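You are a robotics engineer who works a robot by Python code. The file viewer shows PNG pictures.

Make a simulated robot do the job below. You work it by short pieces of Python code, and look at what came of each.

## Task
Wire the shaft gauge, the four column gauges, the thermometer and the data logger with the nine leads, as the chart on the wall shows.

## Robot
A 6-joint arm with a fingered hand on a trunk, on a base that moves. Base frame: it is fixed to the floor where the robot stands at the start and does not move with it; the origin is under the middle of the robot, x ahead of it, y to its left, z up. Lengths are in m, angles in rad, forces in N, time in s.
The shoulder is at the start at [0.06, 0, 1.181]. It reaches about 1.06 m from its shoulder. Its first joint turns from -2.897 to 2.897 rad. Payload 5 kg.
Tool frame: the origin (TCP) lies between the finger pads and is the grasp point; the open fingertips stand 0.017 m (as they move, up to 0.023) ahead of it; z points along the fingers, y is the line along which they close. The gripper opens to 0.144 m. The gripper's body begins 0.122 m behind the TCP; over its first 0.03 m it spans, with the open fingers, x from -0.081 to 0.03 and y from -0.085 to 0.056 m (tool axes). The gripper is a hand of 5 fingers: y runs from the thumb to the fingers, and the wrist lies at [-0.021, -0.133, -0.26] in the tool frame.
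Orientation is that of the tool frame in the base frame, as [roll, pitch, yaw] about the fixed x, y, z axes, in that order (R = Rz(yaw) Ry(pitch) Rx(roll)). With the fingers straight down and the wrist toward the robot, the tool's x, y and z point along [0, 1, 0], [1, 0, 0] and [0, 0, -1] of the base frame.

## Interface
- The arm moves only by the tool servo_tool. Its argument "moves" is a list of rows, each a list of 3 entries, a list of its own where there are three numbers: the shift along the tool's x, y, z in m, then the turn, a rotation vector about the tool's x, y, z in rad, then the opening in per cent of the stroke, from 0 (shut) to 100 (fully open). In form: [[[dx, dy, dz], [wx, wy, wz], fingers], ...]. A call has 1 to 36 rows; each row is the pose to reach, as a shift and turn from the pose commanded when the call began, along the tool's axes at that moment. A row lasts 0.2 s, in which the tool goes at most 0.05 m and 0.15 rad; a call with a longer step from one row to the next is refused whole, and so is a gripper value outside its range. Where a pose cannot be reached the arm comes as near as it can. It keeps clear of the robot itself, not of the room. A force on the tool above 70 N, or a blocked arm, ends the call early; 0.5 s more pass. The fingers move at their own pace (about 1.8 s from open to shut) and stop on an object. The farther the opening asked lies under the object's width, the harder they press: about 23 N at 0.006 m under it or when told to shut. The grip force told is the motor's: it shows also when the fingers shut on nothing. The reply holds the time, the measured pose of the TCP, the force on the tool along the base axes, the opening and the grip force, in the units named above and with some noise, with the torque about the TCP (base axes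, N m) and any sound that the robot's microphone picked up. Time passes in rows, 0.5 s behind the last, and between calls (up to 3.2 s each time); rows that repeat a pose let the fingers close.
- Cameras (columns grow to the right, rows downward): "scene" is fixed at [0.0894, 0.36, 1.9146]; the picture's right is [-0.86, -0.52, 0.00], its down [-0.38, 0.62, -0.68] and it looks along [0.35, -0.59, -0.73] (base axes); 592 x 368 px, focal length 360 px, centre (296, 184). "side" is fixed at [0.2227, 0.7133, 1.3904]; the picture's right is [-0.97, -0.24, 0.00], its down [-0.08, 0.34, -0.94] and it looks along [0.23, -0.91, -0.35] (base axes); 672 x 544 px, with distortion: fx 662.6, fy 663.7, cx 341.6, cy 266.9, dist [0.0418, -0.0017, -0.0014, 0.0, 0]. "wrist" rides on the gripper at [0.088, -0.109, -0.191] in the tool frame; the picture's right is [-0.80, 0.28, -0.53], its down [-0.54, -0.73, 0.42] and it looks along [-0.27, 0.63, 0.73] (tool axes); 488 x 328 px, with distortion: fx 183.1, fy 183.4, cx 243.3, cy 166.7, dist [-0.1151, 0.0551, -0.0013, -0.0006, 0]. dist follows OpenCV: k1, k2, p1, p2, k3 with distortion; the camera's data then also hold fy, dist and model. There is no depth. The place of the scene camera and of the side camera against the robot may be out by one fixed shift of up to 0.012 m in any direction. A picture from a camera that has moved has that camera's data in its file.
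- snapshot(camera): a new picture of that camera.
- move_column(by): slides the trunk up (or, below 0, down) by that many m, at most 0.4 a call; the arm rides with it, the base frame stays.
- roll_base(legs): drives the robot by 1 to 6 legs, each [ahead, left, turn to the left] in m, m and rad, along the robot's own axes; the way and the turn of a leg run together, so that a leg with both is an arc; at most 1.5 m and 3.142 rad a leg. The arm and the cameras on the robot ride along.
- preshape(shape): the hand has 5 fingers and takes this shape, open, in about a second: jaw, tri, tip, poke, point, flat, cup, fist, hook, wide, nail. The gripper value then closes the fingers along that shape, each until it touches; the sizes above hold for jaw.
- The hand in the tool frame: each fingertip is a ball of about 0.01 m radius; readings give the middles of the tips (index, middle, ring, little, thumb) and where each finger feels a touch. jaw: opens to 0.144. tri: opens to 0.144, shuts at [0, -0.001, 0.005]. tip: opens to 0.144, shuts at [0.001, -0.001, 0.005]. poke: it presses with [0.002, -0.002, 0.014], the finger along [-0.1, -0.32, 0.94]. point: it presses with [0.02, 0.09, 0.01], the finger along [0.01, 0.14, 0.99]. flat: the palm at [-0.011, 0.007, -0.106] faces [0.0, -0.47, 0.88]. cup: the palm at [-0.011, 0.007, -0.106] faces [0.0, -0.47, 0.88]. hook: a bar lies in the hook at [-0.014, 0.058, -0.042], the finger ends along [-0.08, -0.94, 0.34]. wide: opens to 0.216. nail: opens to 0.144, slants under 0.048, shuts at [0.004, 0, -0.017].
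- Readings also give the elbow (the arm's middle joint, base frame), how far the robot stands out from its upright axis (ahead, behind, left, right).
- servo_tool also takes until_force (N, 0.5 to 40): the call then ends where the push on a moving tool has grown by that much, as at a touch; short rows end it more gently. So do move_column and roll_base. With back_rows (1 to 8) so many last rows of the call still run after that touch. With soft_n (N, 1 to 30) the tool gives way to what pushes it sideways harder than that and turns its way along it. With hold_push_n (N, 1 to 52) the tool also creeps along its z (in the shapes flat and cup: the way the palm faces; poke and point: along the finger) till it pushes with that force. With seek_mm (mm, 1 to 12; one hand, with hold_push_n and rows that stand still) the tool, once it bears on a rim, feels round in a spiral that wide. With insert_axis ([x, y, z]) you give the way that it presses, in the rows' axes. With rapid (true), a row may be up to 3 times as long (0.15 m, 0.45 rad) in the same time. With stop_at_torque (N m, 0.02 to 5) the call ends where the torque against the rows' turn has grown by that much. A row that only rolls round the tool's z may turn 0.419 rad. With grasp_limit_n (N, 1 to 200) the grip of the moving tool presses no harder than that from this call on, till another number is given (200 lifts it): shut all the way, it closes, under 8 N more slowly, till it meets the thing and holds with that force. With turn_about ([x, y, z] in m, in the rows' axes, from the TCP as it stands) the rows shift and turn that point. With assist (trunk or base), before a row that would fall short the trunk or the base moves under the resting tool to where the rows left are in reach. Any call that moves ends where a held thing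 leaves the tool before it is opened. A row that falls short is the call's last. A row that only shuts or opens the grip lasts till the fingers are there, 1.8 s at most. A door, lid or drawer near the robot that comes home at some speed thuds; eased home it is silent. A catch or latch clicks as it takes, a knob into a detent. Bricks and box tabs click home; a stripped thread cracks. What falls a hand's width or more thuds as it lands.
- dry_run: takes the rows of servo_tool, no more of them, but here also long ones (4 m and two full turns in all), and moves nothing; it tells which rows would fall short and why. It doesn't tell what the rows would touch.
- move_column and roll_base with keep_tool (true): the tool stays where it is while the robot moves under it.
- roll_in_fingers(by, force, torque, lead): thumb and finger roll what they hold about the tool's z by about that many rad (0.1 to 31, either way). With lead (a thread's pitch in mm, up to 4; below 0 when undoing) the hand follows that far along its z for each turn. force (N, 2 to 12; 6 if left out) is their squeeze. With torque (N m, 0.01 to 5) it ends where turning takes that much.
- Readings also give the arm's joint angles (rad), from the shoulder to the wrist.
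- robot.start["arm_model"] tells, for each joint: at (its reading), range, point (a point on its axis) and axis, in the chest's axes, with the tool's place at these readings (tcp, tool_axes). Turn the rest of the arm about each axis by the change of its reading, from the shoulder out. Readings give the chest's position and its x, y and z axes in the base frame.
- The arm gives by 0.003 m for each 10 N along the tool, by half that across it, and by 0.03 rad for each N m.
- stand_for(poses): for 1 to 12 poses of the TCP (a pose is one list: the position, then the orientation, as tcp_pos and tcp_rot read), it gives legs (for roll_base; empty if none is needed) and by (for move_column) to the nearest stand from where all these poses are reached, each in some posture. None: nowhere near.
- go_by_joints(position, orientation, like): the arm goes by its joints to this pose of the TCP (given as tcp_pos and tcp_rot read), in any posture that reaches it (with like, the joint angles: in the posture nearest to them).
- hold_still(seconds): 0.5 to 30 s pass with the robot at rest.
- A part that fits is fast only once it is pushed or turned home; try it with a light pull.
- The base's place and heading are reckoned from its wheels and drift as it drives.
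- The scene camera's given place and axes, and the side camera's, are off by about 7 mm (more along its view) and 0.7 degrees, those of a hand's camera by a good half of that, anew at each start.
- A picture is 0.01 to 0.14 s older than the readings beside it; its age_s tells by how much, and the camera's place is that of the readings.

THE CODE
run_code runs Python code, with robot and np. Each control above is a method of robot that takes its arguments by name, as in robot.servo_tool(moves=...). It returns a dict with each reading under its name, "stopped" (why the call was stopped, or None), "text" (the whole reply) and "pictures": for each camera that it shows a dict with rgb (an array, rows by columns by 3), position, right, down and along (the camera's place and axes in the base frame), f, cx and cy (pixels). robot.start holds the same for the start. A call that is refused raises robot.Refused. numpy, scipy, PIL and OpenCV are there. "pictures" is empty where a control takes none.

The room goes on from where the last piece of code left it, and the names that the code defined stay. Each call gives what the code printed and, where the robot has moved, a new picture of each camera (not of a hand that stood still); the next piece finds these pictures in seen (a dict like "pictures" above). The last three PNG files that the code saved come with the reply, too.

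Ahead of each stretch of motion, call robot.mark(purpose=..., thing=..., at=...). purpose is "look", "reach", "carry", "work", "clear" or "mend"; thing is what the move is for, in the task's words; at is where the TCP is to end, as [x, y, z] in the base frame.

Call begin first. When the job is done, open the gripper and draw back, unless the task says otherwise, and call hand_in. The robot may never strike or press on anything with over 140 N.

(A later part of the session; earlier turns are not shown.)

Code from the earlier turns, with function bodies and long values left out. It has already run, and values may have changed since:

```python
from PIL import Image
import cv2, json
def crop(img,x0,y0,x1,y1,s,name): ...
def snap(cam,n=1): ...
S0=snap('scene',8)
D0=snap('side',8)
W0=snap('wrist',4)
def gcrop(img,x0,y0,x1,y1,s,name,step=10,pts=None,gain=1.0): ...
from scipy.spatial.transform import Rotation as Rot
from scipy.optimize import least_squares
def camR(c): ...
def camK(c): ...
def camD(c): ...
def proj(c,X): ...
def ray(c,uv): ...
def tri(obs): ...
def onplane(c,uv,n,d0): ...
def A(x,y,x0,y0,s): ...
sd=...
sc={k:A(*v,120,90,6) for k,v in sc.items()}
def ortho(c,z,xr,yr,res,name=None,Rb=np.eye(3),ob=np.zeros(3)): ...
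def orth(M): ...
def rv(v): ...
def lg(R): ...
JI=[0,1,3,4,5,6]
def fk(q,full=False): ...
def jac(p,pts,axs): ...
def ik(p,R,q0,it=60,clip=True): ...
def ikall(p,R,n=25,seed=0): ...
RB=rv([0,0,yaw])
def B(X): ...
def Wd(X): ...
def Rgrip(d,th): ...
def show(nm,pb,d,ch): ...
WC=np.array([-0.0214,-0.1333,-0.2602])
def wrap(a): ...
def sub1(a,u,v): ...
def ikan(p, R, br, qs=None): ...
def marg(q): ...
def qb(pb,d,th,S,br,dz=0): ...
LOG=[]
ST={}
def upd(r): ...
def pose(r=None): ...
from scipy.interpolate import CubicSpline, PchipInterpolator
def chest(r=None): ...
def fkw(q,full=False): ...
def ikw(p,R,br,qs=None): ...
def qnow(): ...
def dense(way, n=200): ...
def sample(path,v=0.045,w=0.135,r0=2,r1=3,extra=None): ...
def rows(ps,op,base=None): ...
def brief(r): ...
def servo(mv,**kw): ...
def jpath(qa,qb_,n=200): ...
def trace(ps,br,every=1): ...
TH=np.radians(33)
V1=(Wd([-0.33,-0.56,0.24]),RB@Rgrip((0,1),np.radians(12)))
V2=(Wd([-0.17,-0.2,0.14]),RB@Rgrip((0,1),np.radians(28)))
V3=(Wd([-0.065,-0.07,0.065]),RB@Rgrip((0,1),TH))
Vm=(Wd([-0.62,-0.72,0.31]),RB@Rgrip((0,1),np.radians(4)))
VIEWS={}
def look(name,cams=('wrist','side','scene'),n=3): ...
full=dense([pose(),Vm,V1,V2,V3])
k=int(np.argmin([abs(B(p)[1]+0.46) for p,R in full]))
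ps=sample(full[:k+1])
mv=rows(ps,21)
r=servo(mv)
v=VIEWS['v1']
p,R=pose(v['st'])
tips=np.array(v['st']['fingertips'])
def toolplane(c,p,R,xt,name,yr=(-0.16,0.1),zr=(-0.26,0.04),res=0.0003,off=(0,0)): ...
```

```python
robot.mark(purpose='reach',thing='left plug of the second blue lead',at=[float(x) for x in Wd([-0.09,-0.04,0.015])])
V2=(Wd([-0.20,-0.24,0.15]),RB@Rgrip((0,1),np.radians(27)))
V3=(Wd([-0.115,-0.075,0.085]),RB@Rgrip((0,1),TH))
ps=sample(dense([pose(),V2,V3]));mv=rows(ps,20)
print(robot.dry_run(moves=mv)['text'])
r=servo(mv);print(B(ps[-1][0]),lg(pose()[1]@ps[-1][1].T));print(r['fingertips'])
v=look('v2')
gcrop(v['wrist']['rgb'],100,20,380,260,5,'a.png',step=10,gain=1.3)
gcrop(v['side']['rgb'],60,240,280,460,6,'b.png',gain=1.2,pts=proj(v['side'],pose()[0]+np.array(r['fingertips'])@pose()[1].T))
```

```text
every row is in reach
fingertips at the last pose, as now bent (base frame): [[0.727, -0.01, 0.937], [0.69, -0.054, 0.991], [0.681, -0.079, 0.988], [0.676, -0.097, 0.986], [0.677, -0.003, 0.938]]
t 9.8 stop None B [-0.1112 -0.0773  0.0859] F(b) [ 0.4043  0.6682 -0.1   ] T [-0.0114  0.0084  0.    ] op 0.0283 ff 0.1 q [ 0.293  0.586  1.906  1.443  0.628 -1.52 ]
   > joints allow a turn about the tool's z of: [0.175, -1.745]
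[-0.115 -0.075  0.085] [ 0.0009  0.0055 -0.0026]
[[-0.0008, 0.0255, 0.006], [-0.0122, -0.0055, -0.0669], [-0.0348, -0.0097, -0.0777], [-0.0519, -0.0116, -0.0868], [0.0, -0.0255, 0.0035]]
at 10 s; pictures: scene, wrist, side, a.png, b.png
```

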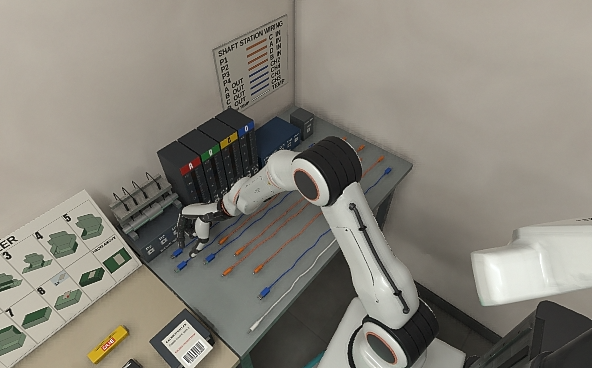

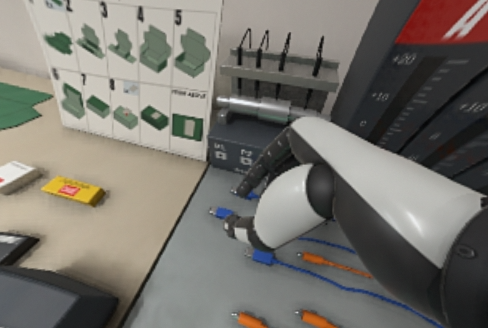

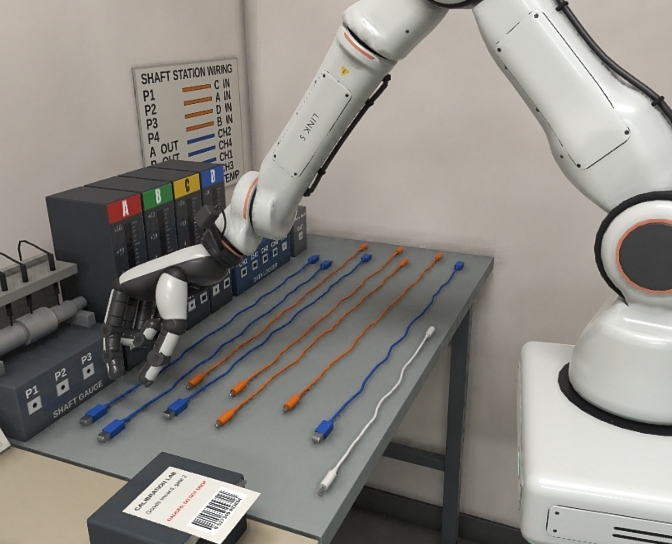

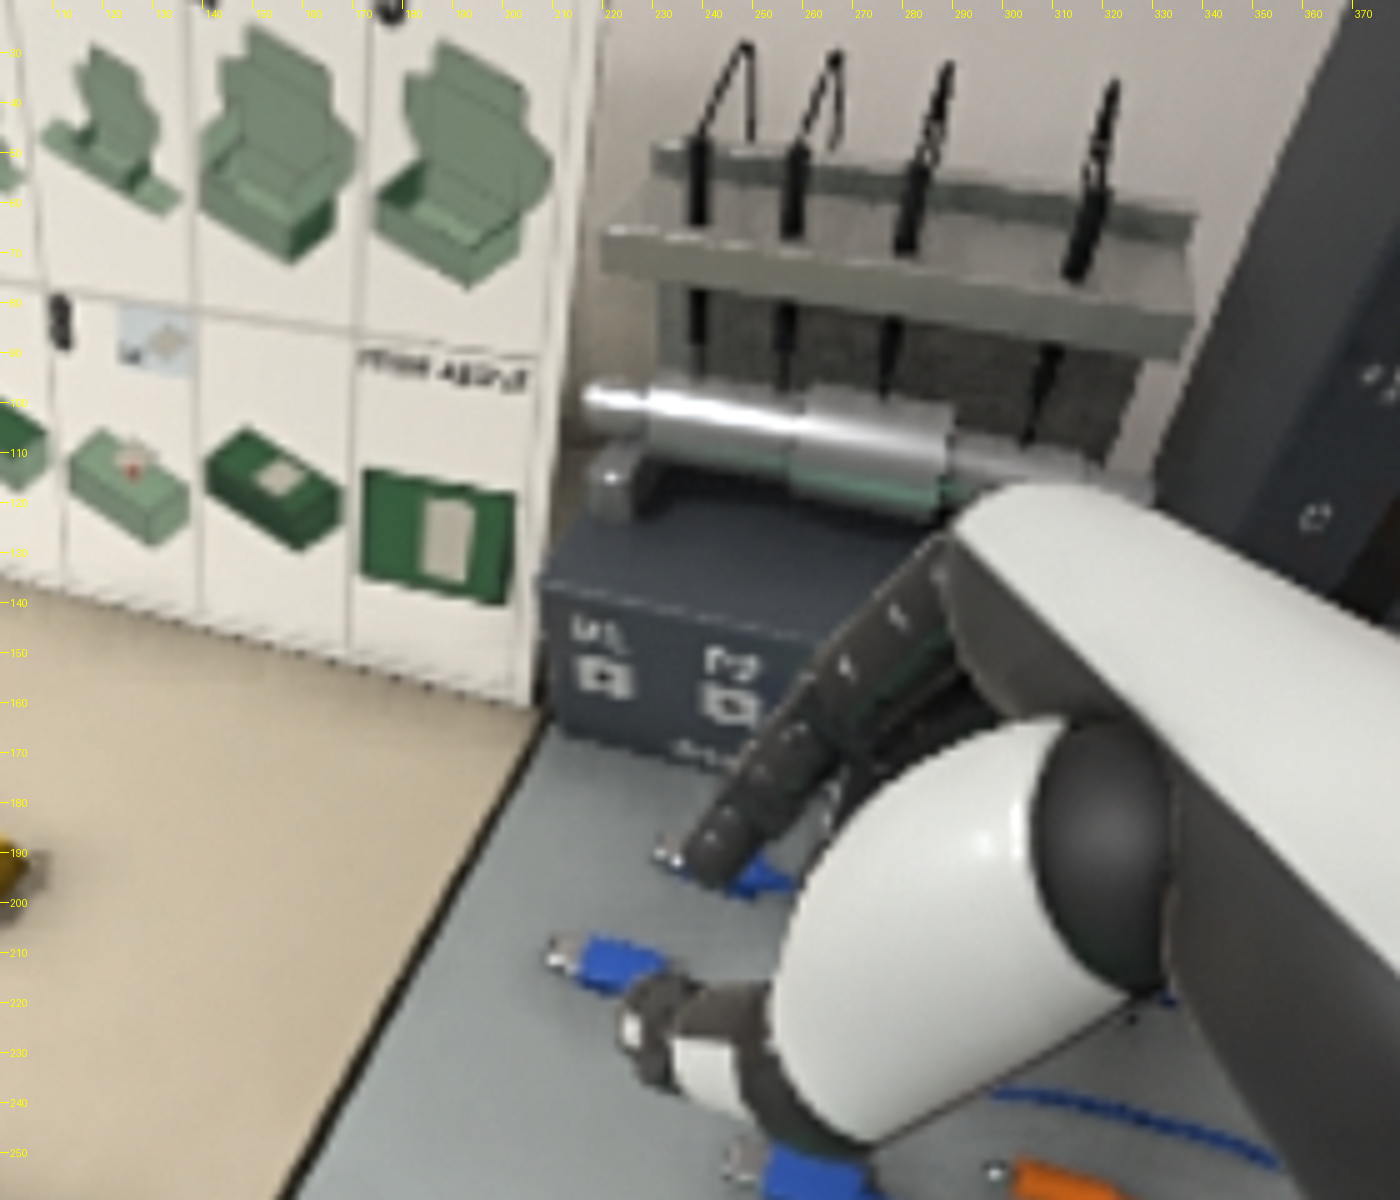

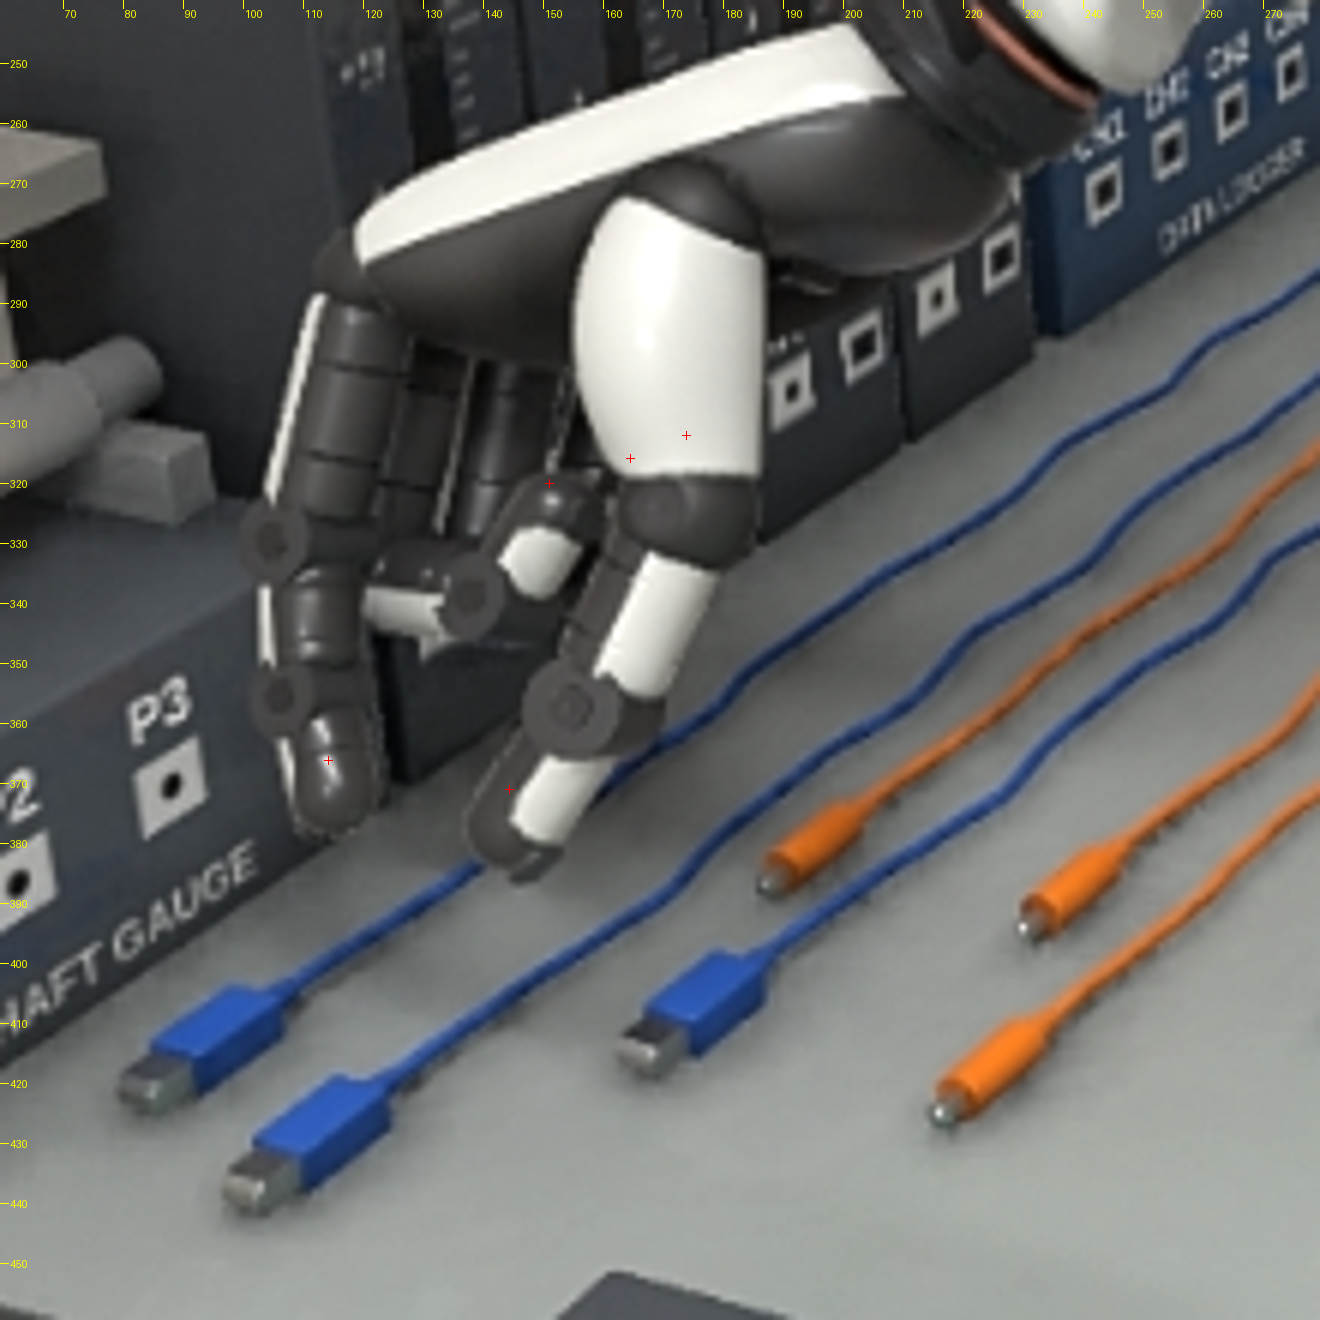

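```python
v=VIEWS['v1']
gcrop(v['wrist']['rgb'],90,0,330,180,6,'a.png',step=10,gain=1.5)
v=VIEWS['v2'];p,R=pose(v['st'])
gcrop(v['scene']['rgb'],140,180,260,290,10,'b.png',gain=1.5,pts=proj(v['scene'],p+np.array(v['st']['fingertips'])@R.T))
gcrop(v['wrist']['rgb'],190,130,350,328,7,'c.png',step=10,gain=1.5,pts=proj(v['wrist'],p+np.array(v['st']['fingertips'])@R.T))
for k,v in VIEWS.items():
    p,R=pose(v['st']);c=v['wrist'];print(k,(c['position']-p)@R,lg(R.T@camR(c)))
```

```text
v0 [ 0.0864 -0.1076 -0.1927] [-0.6114  0.8031  2.4825]
v1 [ 0.0842 -0.1058 -0.1904] [-0.6112  0.7995  2.4846]
v2 [ 0.0859 -0.1085 -0.1914] [-0.6116  0.8011  2.4836]
at 10 s; pictures: a.png, b.png, c.png
```

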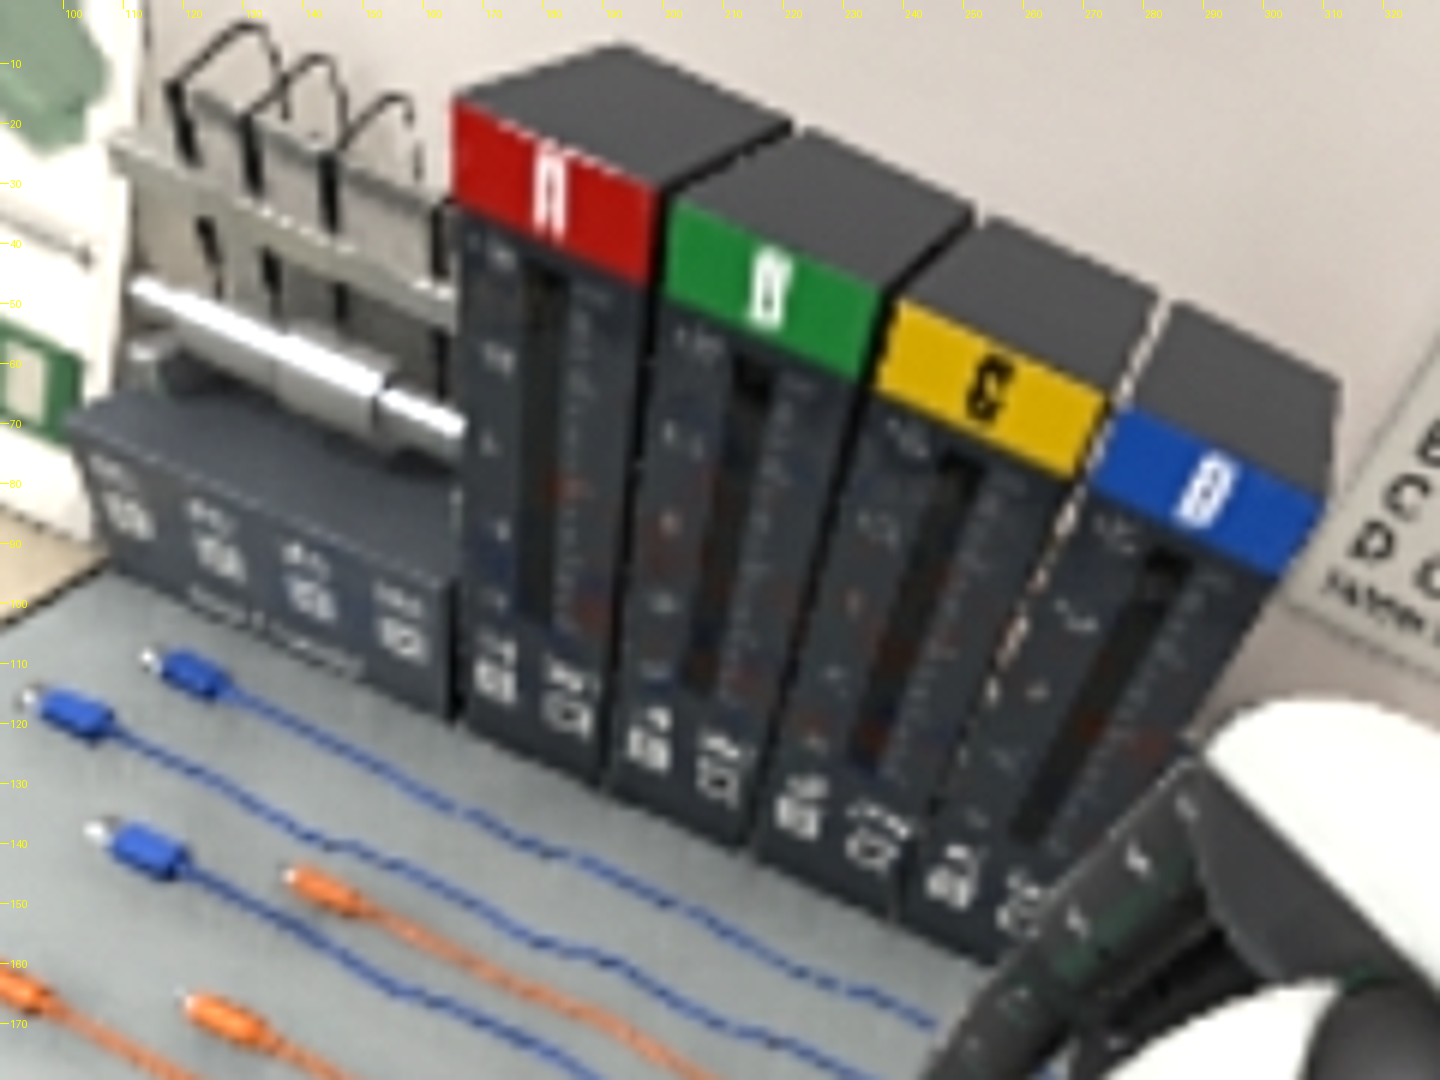

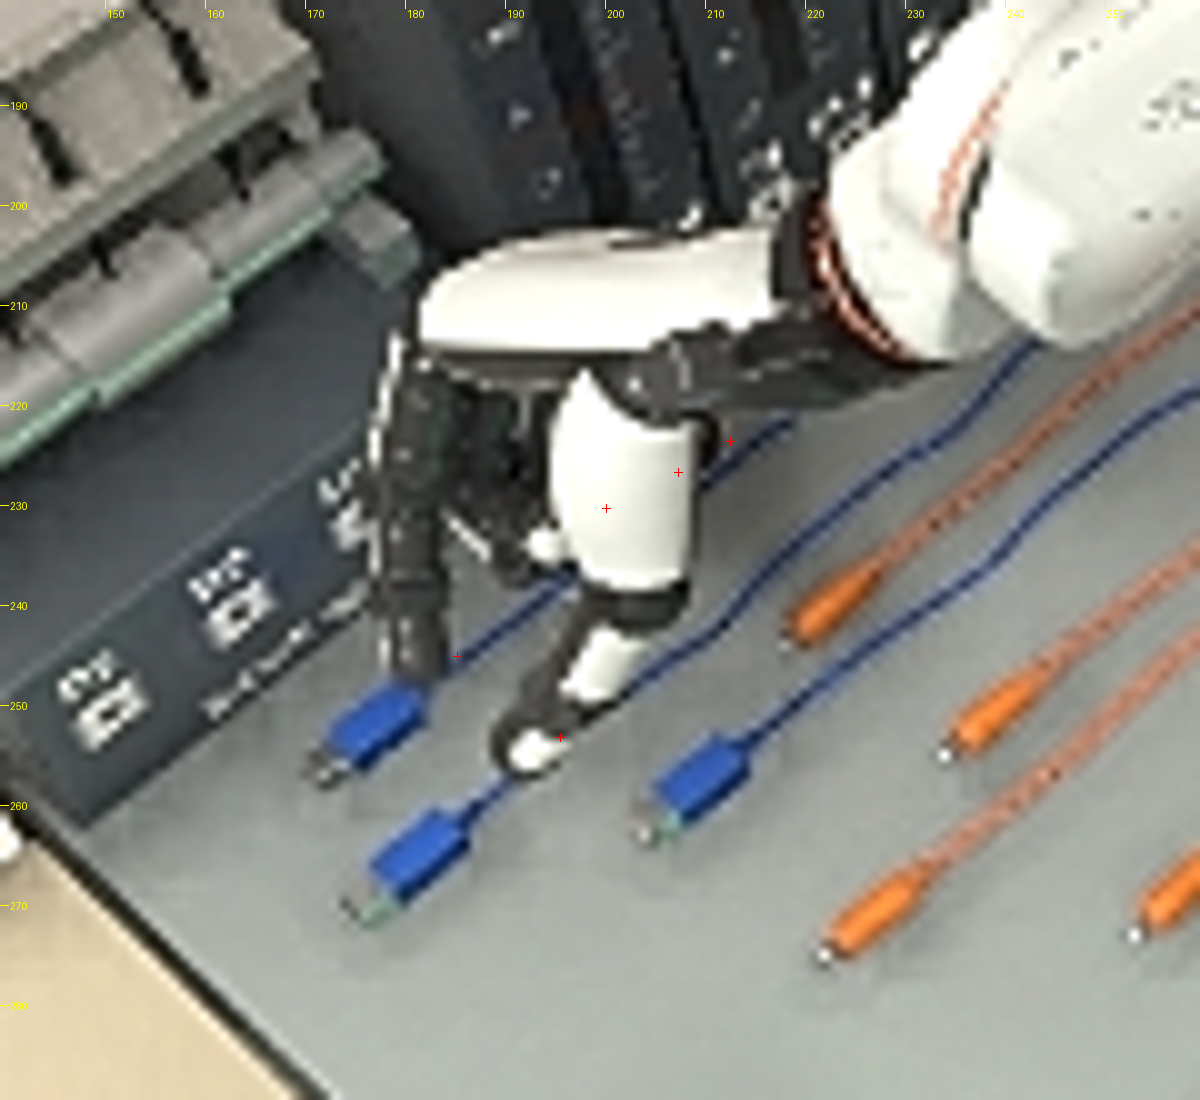

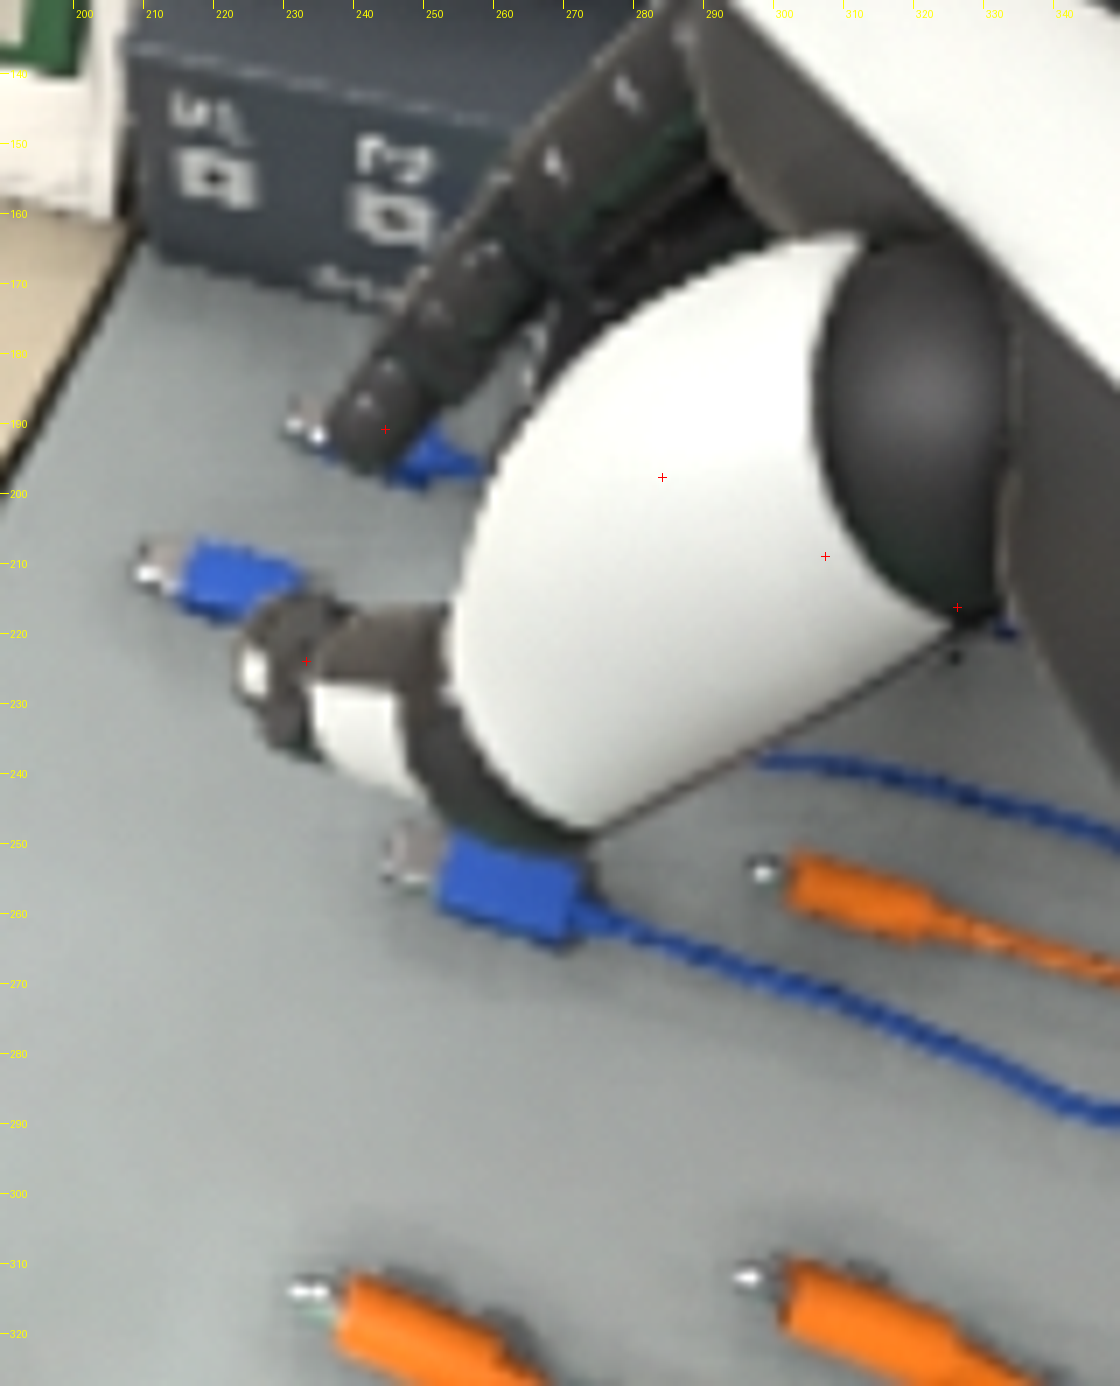

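```python
CAMP=np.array([0.088,-0.109,-0.191])
for i in range(2):
    r=upd(robot.hold_still(seconds=0.5));p,R=pose();c=snap('wrist')
    print(B(p),r['tcp_rot'],'cam',(c['position']-p)@R,lg(R.T@camR(c)),'fk-meas',(fkw(qnow())[0]-p)@RB,lg(fkw(qnow())[1]@R.T),r['force'],r['chest position'],r['chest axes'],c['position'])
print(VIEWS['v2']['wrist']['position'],VIEWS['v2']['st']['chest axes'],VIEWS['v2']['st']['joint angles'],r['joint angles'])
for k,v in VIEWS.items():
    st=v['st'];c_,C=chest(st);o=fk(np.array(st['joint angles']));pf=C@o[0]+c_;Rf=C@o[1]
    print(k,'fk-meas',(pf-pose(st)[0])@RB,'cam in fk tool',(v['wrist']['position']-pf)@Rf,lg(Rf.T@camR(v['wrist'])))
```

```text
[-0.1112 -0.0775  0.0859] [-3.135, -0.576, 1.414] cam [ 0.0859 -0.1085 -0.1914] [-0.6116  0.8012  2.4838] fk-meas [-0.0011  0.0012 -0.001 ] [-0.0008  0.0015 -0.001 ] [-0.4, 0.5, -0.1] [0.0006, 0.0006, 1.1806] [[1.0, 0.0, -0.0013], [0.0, 1.0, 0.0], [0.0013, 0.0, 1.0]] [ 0.5924 -0.0249  1.1508]
[-0.1112 -0.0775  0.0859] [-3.135, -0.576, 1.414] cam [ 0.086  -0.1085 -0.1913] [-0.6117  0.8012  2.4837] fk-meas [-0.0011  0.0012 -0.001 ] [-0.0008  0.0015 -0.001 ] [0.3, -0.5, -0.1] [0.0006, 0.0006, 1.1806] [[1.0, 0.0, -0.0013], [0.0, 1.0, 0.0], [0.0013, 0.0, 1.0]] [ 0.5924 -0.0248  1.1508]
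[ 0.5924 -0.0247  1.1508] [[1.0, 0.0, -0.0013], [0.0, 1.0, 0.0], [0.0013, 0.0, 1.0]] [0.293, 0.586, 0.0, 1.906, 1.443, 0.628, -1.52] [0.295, 0.586, 0.0, 1.906, 1.443, 0.628, -1.52]
v0 fk-meas [0.0017 0.0023 0.0034] cam in fk tool [ 0.0839 -0.1099 -0.1894] [-0.6088  0.8058  2.4839]
v1 fk-meas [ 0.0024 -0.     -0.0009] cam in fk tool [ 0.0845 -0.1086 -0.191 ] [-0.6121  0.8012  2.4831]
v2 fk-meas [-0.0012  0.0023 -0.001 ] cam in fk tool [ 0.0844 -0.1076 -0.1934] [-0.6109  0.8036  2.4838]
at 11 s; pictures: scene, wrist, side
```

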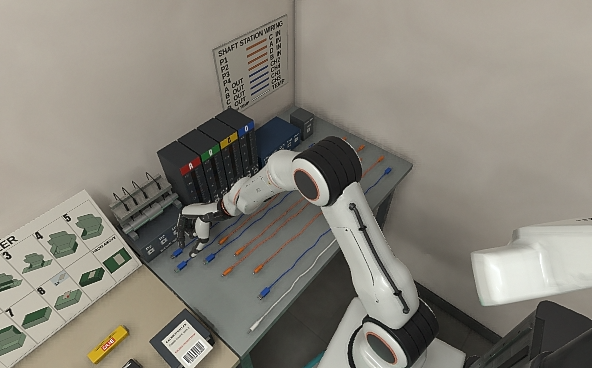

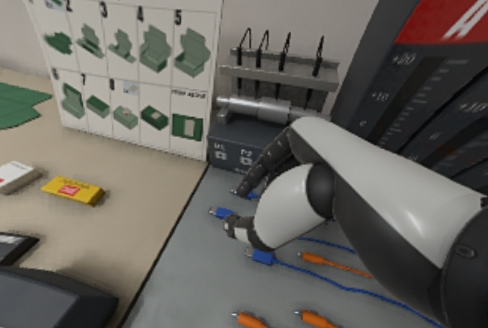

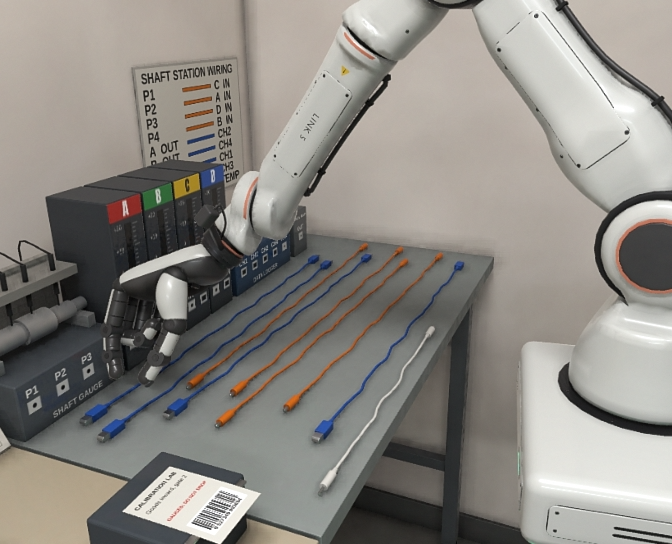

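```python
OBS=[] # (view,cam,point,uv,sigma)
for k in sd: OBS.append(('v0','side',k,sd[k],0.3));OBS.append(('v0','scene',k,sc[k],0.4))
w1=lambda x,y:A(x,y,90,0,6)
for k,xy in {'P1':(130,517),'P2':(221,560),'P3':(311,601),'P4':(402,641),'AI':(496,684),'AO':(569,717),'BI':(648,751),'BO':(717,784),'CI':(797,817),'CO':(869,850),'DI':(952,886)}.items(): OBS.append(('v1','wrist',k,w1(*xy),0.4))
for k,xy in {'P1':(216,179),'P2':(393,218)}.items(): OBS.append(('v2','wrist',k,A(*xy,190,130,7),0.3))
# label centres and corners
s6=lambda x,y:A(x,y,120,90,6)
d32=lambda x,y:A(x,y,0,40,3.2)
for k,a,b,c in [('lA',(426,458),(402,538),(551,189)),('lB',(543,377),(506,500),(770,289)),('lC',(657,300),(599,466),(989,390)),('lD',(759,232),(681,436),(1209,489)),
   ('cAb',(221,374),(148,502),(621,43)),('cAf',(359,472),(342,528),(453,99)),('cDf',(803,185),(713,399),(1326,506))]:
    OBS+= [('v0','scene',k,s6(*a),0.5),('v0','side',k,d32(*b),0.5),('v1','wrist',k,w1(*c),0.5)]
OBS+=[('v0','side','chTR',np.array([237,57.]),0.7),('v0','scene','chTR',np.array([286.3,14.3]),0.7),('v0','side','tc',np.array([493.5,256.5]),0.8),('v0','scene','tc',np.array([411.5,163.5]),0.8)]
OBS+=[('v0','side','gBL',A(155,910,0,290,6),0.6),('v0','scene','gBL',s6(168,1036),0.7),('v2','wrist','gBL',A(160,258,190,130,7),0.7)]
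# plug bodies by colour
def colmask(img,col):
    f=img.astype(np.float32);s=f.sum(2)+30
    if col=='b': return np.clip(((f[...,2]-f[...,0])/s-0.06)/0.2,0,1)
    if col=='o': return np.clip(((f[...,0]-f[...,2])/s-0.08)/0.28,0,1)
def blob(c,uv,col,rad,up=6):
    x0=int(uv[0]-rad*4);y0=int(uv[1]-rad*4);n=int(rad*8)+1
    m=cv2.warpAffine(colmask(c['rgb'],col),np.array([[up,0,-x0*up],[0,up,-y0*up]],float),(n*up,n*up),flags=cv2.INTER_CUBIC)
    b=(m>0.5).astype(np.uint8);k=int(rad*up*1.1)|1
    b=cv2.morphologyEx(b,cv2.MORPH_OPEN,cv2.getStructuringElement(cv2.MORPH_ELLIPSE,(k,k)))
    nl,lab,stt,cen=cv2.connectedComponentsWithStats(b)
    if nl<2: return None
    cen=cen[1:]/up+[x0,y0];return cen[np.argmin(np.linalg.norm(cen-uv,axis=1))]
cols='bbobooobw'
Lp=[(-0.044,-0.06),(-0.092,-0.04),(-0.125,-0.19),(-0.143,-0.118),(-0.2,-0.19),(-0.225,-0.115),(-0.3,-0.185),(-0.372,-0.14),(-0.42,-0.04)]
for i in range(8):
    X=Wd([*Lp[i],0.007])
    for vw,cn in [('v0','side'),('v0','scene'),('v1','wrist')]+([('v2','wrist')] if i==2 else []):
        c=VIEWS[vw][cn];uv=proj(c,X)[0];rad=c['f']*0.008/((X-c['position'])@c['along'])*(1 if cols[i]=='b' else 0.8)
        b=blob(c,uv,cols[i],rad);print(i+1,vw,cn,uv,b)
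        if b is not None: OBS.append((vw,cn,'L%d'%(i+1),b,0.6))
TOBS=[('v1','side',0,(328.3,223.7),0.7),('v1','side',4,(355.8,225.7),0.7),('v2','side',0,(115.7,371.2),0.7),('v2','side',4,(144.2,377),0.8),
('v1','scene',0,(296.9,173.9),0.7),('v1','scene',4,(309.7,181.7),0.7),('v2','scene',0,(181.5,245),0.7),('v2','scene',4,(191.7,254),0.7),
('v2','wrist',0,(242.6,190.2),0.6),('v2','wrist',4,(231.6,222.4),0.8)]
RC0=Rot.from_rotvec([-0.6115,0.8012,2.4835]).as_matrix();PC0=np.array([0.0855,-0.1075,-0.1915])
def mk(c,pos,R): 
    d=dict(c);d['position']=pos;d['right'],d['down'],d['along']=R.T;return d
def toolfromcam(c): 
    R=camR(c)@RC0.T;return c['position']-R@PC0,R
def BA(mode='cam',sp=0.001,sr=0.0015,verbose=True,extra=None):
    pn=sorted({o[2] for o in OBS});vn=sorted({o[0] for o in OBS if o[1]=='wrist'}|{o[0] for o in TOBS})
    X0=np.array([tri([(VIEWS[o[0]][o[1]],o[3]) for o in OBS if o[2]==k])[0] for k in pn])
    def unpack(x):
        cams={'side':mk(D0,D0['position']+x[0:3],rv(x[3:6])@camR(D0)),'scene':mk(S0,S0['position']+x[6:9],rv(x[9:12])@camR(S0))}
        pc=PC0+x[12:15];Rc=rv(x[15:18])@RC0;T={}
        for i,k in enumerate(vn):
            p,R=toolfromcam(VIEWS[k]['wrist']) if mode=='cam' else pose(VIEWS[k]['st'])
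            d=x[18+6*i:24+6*i];p=p+d[:3];R=rv(d[3:])@R;T[k]=(p,R);cams[k]=mk(VIEWS[k]['wrist'],p+R@pc,R@Rc)
        return cams,T,dict(zip(pn,x[18+6*len(vn):].reshape(-1,3))),pc,Rc
    groups={}
    for o in OBS: groups.setdefault(o[0] if o[1]=='wrist' else o[1],[]).append(o)
    def res(x,split=False):
        cams,T,Pt,pc,Rc=unpack(x);r=[];lab=[]
        for g,os_ in groups.items():
            e=(proj(cams[g],np.array([Pt[o[2]] for o in os_]))-np.array([o[3] for o in os_]))/np.array([o[4] for o in os_])[:,None];r.append(e.ravel())
            if split: lab+=[(g,o[2],ee*o[4]) for o,ee in zip(os_,e)]
        for vw,cn,fi,uv,s in TOBS:
            p,R=T[vw];e=proj(cams[vw if cn=='wrist' else cn],p+R@np.array(VIEWS[vw]['st']['fingertips'][fi] if np.ndim(fi)==0 else fi))[0]-uv;r.append(e/s)
            if split: lab.append((vw+cn,'tip%s'%(fi,),e))
        if split: return lab
        r+= [x[0:3]/0.01,x[3:6]/0.01,x[6:9]/0.01,x[9:12]/0.01,x[12:15]/0.004,x[15:18]/0.006,(x[18:18+6*len(vn)].reshape(-1,6)/np.array([sp]*3+[sr]*3)).ravel()]
        z=np.array([Pt[k][2] for k in sd]);r.append((z-z.mean())/0.0004)
        z=np.array([Pt[k][2] for k in ('lA','lB','lC','lD')]);r.append((z-z.mean())/0.0005)
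        S=np.array([Pt[k] for k in list(sd)+['lA','lB','lC','lD']]);d=S[0]-S[17];n=np.array([d[1],-d[0],0]);n/=np.linalg.norm(n);u=S@n;r.append((u-u.mean())/0.0007)
        z=np.array([Pt['L%d'%(i+1)][2] for i in range(8)]);r.append((z-z.mean())/0.001)
        if extra: r.append(extra(cams,T,Pt))
        return np.concatenate(r)
    s=least_squares(res,np.r_[np.zeros(18+6*len(vn)),X0.ravel()],loss='soft_l1',x_scale=0.001)
    if verbose:
        print('cost',s.cost,'side',s.x[:6],'scene',s.x[6:12],'he',s.x[12:18]);print(dict(zip(vn,s.x[18:18+6*len(vn)].reshape(-1,6))))
        print([(a,b,e.round(1)) for a,b,e in res(s.x,True) if np.abs(e).max()>0.9])
    return unpack(s.x)
for mode in ('tcp','cam'):
    cams,T,Pt,PC,RC=BA(mode)
    for k in Pt:
        if k in('P1','P4','CO','RT','gBL','tc') or k[0]=='L': print(k,B(Pt[k]))
```

```text
1 v0 side [ 89.6565 410.9047] [ 97.2016 411.4665]
1 v0 scene [178.8243 253.3967] [177.4445 251.9124]
1 v1 wrist [121.416  111.0082] [122.404  112.3157]
2 v0 side [106.8217 425.5104] [114.7419 427.0226]
2 v0 scene [183.0093 265.4337] [181.7555 264.8544]
2 v1 wrist [102.8674 117.4231] [102.6357 118.8429]
3 v0 side [190.3745 379.1199] [196.4881 379.5366]
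3 v0 scene [223.7421 241.5178] [222.8589 239.989 ]
3 v1 wrist [143.7622 146.9584] [144.3714 148.4979]
3 v2 wrist [310.3218 256.8159] [313.6968 258.2768]
4 v0 side [172.0043 404.6206] [178.5261 405.5301]
4 v0 scene [211.3643 258.2458] [210.1871 257.2411]
4 v1 wrist [114.8272 140.4195] [114.6883 141.706 ]
5 v0 side [231.8187 388.5648] [239.4142 386.7683]
5 v0 scene [238.8124 253.4158] [239.1497 250.7039]
5 v1 wrist [124.7463 167.6693] [128.05   169.9777]
6 v0 side [219.0881 417.6013] [226.2864 416.2854]
6 v0 scene [227.4642 272.946 ] [227.3768 270.6305]
6 v1 wrist [ 88.5336 162.3982] [ 91.5135 164.0145]
7 v0 side [288.9447 403.7053] [292.4435 401.3567]
7 v0 scene [259.1525 271.3673] [258.1728 268.104 ]
7 v1 wrist [ 90.3512 201.7396] [ 95.7806 201.5058]
8 v0 side [321.1179 431.0709] [324.8958 427.0708]
8 v0 scene [265.8661 294.6386] [265.0368 291.3709]
8 v1 wrist [ 29.6555 226.6995] [ 38.2288 225.716 ]
cost 22.308173489161064 side [ 0.0058 -0.0039  0.005   0.004  -0.006  -0.0069] scene [ 0.0076 -0.0138 -0.0057  0.0083  0.0064 -0.0087] he [ 0.     -0.0044 -0.0038 -0.0045 -0.0008  0.004 ]
{'v1': array([ 0.0004, -0.0008, -0.0004, -0.0003, -0.0003, -0.0004]), 'v2': array([-0.0005,  0.0011,  0.0004,  0.0002, -0.    ,  0.    ])}
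[('v2side', 'tip0', array([-0.9,  0.8])), ('v2side', 'tip4', array([ 1. , -0.3]))]
CO [-0.0099 -0.405   0.0497]
L1 [-0.0491 -0.0684  0.0118]
L2 [-0.0989 -0.0461  0.0118]
L3 [-0.1305 -0.1967  0.0116]
L4 [-0.1489 -0.1232  0.0119]
L5 [-0.2043 -0.2021  0.0115]
L6 [-0.2281 -0.1252  0.0115]
L7 [-0.2982 -0.1949  0.0113]
L8 [-0.3697 -0.1505  0.012 ]
P1 [-0.0041 -0.0063  0.0495]
P4 [-0.0064 -0.1561  0.0496]
RT [-0.0158 -0.8162  0.0495]
gBL [-0.0018  0.0161  0.0055]
tc [-0.4573 -0.9557  0.0057]
cost 20.657926299123982 side [ 0.0042 -0.0054  0.0038  0.0039 -0.0065 -0.0046] scene [ 0.0066 -0.0157 -0.0068  0.0085  0.0061 -0.0063] he [-0.0004 -0.0048 -0.0039 -0.0048 -0.0004  0.0007]
{'v1': array([ 0.0002, -0.0004,  0.0001, -0.0002, -0.0004, -0.0001]), 'v2': array([-0.0003,  0.0006, -0.0001,  0.0001,  0.    , -0.    ])}
[('v2side', 'tip4', array([ 1.2, -0.5]))]
CO [-0.0093 -0.4046  0.0491]
L1 [-0.0493 -0.0683  0.0112]
L2 [-0.0991 -0.0462  0.0112]
L3 [-0.1304 -0.1969  0.011 ]
L4 [-0.1489 -0.1234  0.0112]
L5 [-0.2041 -0.2024  0.0109]
L6 [-0.228  -0.1255  0.0108]
L7 [-0.2978 -0.1954  0.0106]
L8 [-0.3695 -0.1512  0.0113]
P1 [-0.0045 -0.0061  0.0489]
P4 [-0.0064 -0.1559  0.049 ]
RT [-0.0143 -0.8156  0.0489]
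gBL [-0.0024  0.0164  0.0052]
tc [-0.4551 -0.9562  0.0049]
at 11 s; pictures: none, as the robot has not moved
```

```python
S=np.array([Pt[k] for k in sd]);d=np.linalg.svd(S[:,:2]-S[:,:2].mean(0))[2][0];d*=np.sign(d[1])
yaw=np.arctan2(d[1],d[0])-np.pi/2;RB=rv([0,0,yaw]);OB=np.r_[S.mean(0)[:2]+d*((S[0,:2]-S.mean(0)[:2])@d),0.862];print(np.degrees(yaw),OB)
SK={k:Pt[k].copy() for k in sd}
for k in SK: print(k,B(SK[k]))
def cal(c,cn):
    if cn=='wrist':
        p,R=toolfromcam(c);return mk(c,p+R@PC,R@RC)
    return mk(c,cams[cn]['position'],camR(cams[cn]))
def cyl(x0,x1,r0,r1=None,n=16):
    a=np.arange(n)*2*np.pi/n;r1=r0 if r1 is None else r1
    return np.r_[np.c_[np.full(n,x0),r0*np.cos(a),r0*np.sin(a)],np.c_[np.full(n,x1),r1*np.cos(a),r1*np.sin(a)]]
def box(x0,x1,w,h): return np.array([[x,y,z] for x in(x0,x1) for y in(-w/2,w/2) for z in(-h/2,h/2)])
def sdf_poly(uv,G):
    h=cv2.convexHull(uv.astype(np.float32),returnPoints=False).ravel();Pq=uv[h];E=np.roll(Pq,-1,0)-Pq
    N=np.c_[E[:,1],-E[:,0]];N/=np.linalg.norm(N,axis=1)[:,None]+1e-12
    if (N[0]@(Pq.mean(0)-Pq[0]))>0:N=-N
    return (G@N.T-(N*Pq).sum(1)).max(1)
# plug frame: origin at the body's front face, x toward the tip
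def parts(col,g):
    if col=='b': return [box(-g[0],0,g[1],g[2]),cyl(-g[0]-g[3],-g[0],g[4],g[5]),cyl(-g[0]-0.03,-g[0],0.002)]
    return [cyl(-g[0],0,g[1]/2),cyl(-g[0]-g[3],-g[0],g[4],g[5]),cyl(-g[0]-0.03,-g[0],0.0019)]
def Rplug(yw,pt=0,rl=0): return RB@rv([0,0,yw])@rv([0,-pt,0])@rv([rl,0,0])
def draw(c,polys,box_,s,name=None,gain=1.3,colr=(255,255,0)):
    from PIL import ImageDraw
    x0,y0,x1,y1=[int(a) for a in box_];Hh,Ww=c['rgb'].shape[:2];x0=max(x0,0);y0=max(y0,0);x1=min(x1,Ww);y1=min(y1,Hh)
    im=Image.fromarray(np.clip(c['rgb'][y0:y1,x0:x1]*gain,0,255).astype(np.uint8)).resize((int((x1-x0)*s),int((y1-y0)*s)),Image.BICUBIC);d=ImageDraw.Draw(im)
    for X in polys:
        uv=(proj(c,X)-[x0,y0]+0.5)*s
        if len(uv)==1: d.line([uv[0,0]-4,uv[0,1],uv[0,0]+4,uv[0,1]],fill=(255,0,0));d.line([uv[0,0],uv[0,1]-4,uv[0,0],uv[0,1]+4],fill=(255,0,0));continue
        h=cv2.convexHull(uv.astype(np.float32)).reshape(-1,2);d.line([tuple(a) for a in h]+[tuple(h[0])],fill=colr)
    if name: im.save(name)
    return im
def sheet(ims,name,nc=3):
    w=max(i.size[0] for i in ims);h=max(i.size[1] for i in ims);nr=(len(ims)+nc-1)//nc
    I=Image.new('RGB',(w*min(nc,len(ims)),h*nr))
    for k,i in enumerate(ims): I.paste(i,((k%nc)*w,(k//nc)*h))
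    I.save(name)
def chroma(c,col):
    f=c.get('f32',c['rgb'].astype(np.float32))
    return (f[...,2]-f[...,0]) if col=='b' else (f[...,0]-f[...,2])
def prep(c,col,p,R,g,mg=4,occ=None):
    uv=proj(c,p+np.r_[parts(col,g)[0],parts(col,g)[1]]@R.T);x0,y0=np.floor(uv.min(0)-mg-1).astype(int);x1,y1=np.ceil(uv.max(0)+mg+1).astype(int)
    Hh,Ww=c['rgb'].shape[:2];X,Y=np.meshgrid(np.arange(max(x0,0),min(x1,Ww)),np.arange(max(y0,0),min(y1,Hh)));G=np.c_[X.ravel(),Y.ravel()]
    G=G[sdf_poly(uv,G)<mg]
    if occ is not None: G=G[~occ[G[:,1],G[:,0]]]
    f=c.get('f32',c['rgb'].astype(np.float32))[G[:,1],G[:,0]];m=(f[:,2]-f[:,0])/(f.sum(1)+40)*(1 if col=='b' else -1)
    hi=np.percentile(m,88);lo=np.percentile(m,20);return G,np.clip((m-lo)/(hi-lo),-0.1,1.0)
def sil(c,col,p,R,g,G,bl=0.55):
    d=np.min([sdf_poly(proj(c,p+X@R.T),G) for X in parts(col,g)],0);return 1/(1+np.exp(np.clip(d/bl,-30,30)))
GE={'b':np.array([0.03,0.017,0.013,0.008,0.0025,0.003]),'o':np.array([0.028,0.012,0.012,0.008,0.0025,0.004])}
CV={(vw,cn):(cams[vw] if cn=='wrist' else cams[cn]) for vw,cn in [('v0','side'),('v0','scene'),('v1','wrist'),('v2','wrist')]}
PL={}
for col in 'bo':
    ids=[i for i in range(8) if cols[i]==col]
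    x=np.r_[GE[col],np.concatenate([np.r_[B(Pt['L%d'%(i+1)])+[0,0.015,0],np.pi/2] for i in ids])]
    for it in range(2):
        data=[]
        for j,i in enumerate(ids):
            y=x[6+4*j:10+4*j]
            for key,c in CV.items():
                if key[0]=='v2' and i not in(2,4,5):continue
                data.append((j,c,)+prep(c,col,Wd(y[:3]),Rplug(y[3]),x[:6],3))
        def res(x): return np.concatenate([sil(c,col,Wd(x[6+4*j:9+4*j]),Rplug(x[9+4*j]),x[:6],G)-m for j,c,G,m in data]+[(x[:6]-GE[col])/0.005])
        x=least_squares(res,x,x_scale=0.001,diff_step=None,jac='2-point').x
    GE[col]=x[:6];print(col,x[:6])
    for j,i in enumerate(ids): PL['L%d'%(i+1)]=x[6+4*j:10+4*j];print(i+1,x[6+4*j:9+4*j],np.degrees(x[9+4*j]))
TIP={'b':lambda:box(0,0.012,0.012,0.0105),'o':lambda:cyl(0,0.012,0.003)}
def plugpolys(col,p,R): return [p+X@R.T for X in parts(col,GE[col])[:2]+[TIP[col]()]]
ims=[]
for i,key in [(1,('v0','side')),(7,('v0','side')),(7,('v1','wrist')),(3,('v2','wrist')),(6,('v0','side')),(2,('v2','wrist')),(5,('v2','wrist')),(1,('v2','wrist')),(6,('v1','wrist'))]:
    y=PL['L%d'%(i+1)];c=CV[key];uv=proj(c,Wd(y[:3]+[0,-0.01,0]))[0];ims.append(draw(c,plugpolys(cols[i],Wd(y[:3]),Rplug(y[3])),(uv[0]-22,uv[1]-18,uv[0]+22,uv[1]+18),10))
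sheet(ims,'a.png')
```

```text
-9.317485908804796 [0.8196 0.0451 0.862 ]
P1 [ 0.     -0.      0.0439]
P2 [ 0.0001 -0.0498  0.044 ]
P3 [ 0.     -0.0999  0.044 ]
P4 [-0.0001 -0.1498  0.044 ]
AI [-0.0001 -0.2008  0.0439]
AO [ 0.0001 -0.239   0.0439]
BI [-0.     -0.2811  0.0439]
BO [-0.0001 -0.3185  0.044 ]
CI [-0.0001 -0.3604  0.0441]
CO [ 0.     -0.3986  0.0441]
DI [-0.0001 -0.441   0.044 ]
DO [ 0.0002 -0.4799  0.0441]
CH1 [-0.     -0.5441  0.0439]
CH2 [ 0.0001 -0.5899  0.044 ]
CH3 [ 0.0001 -0.6348  0.044 ]
CH4 [ 0.     -0.6807  0.044 ]
TEMP [ 0.     -0.7263  0.044 ]
RT [-0.0001 -0.8096  0.0439]
b [0.0231 0.0153 0.0087 0.0093 0.0025 0.0047]
1 [-0.0435 -0.0501  0.0066] 86.61805657192865
2 [-0.0937 -0.029   0.0064] 88.29047277909969
4 [-0.1424 -0.1065  0.0066] 87.1424614633455
8 [-0.3624 -0.1374  0.0061] 88.13751695307911
o [0.0257 0.0113 0.012  0.0097 0.0025 0.0047]
3 [-0.1232 -0.1775  0.0057] 89.27462198663295
5 [-0.1961 -0.1847  0.0052] 87.74375875761616
6 [-0.2207 -0.1077  0.0051] 86.7187743558054
7 [-0.29   -0.1791  0.0049] 87.3469052950791
at 11 s; pictures: a.png
```

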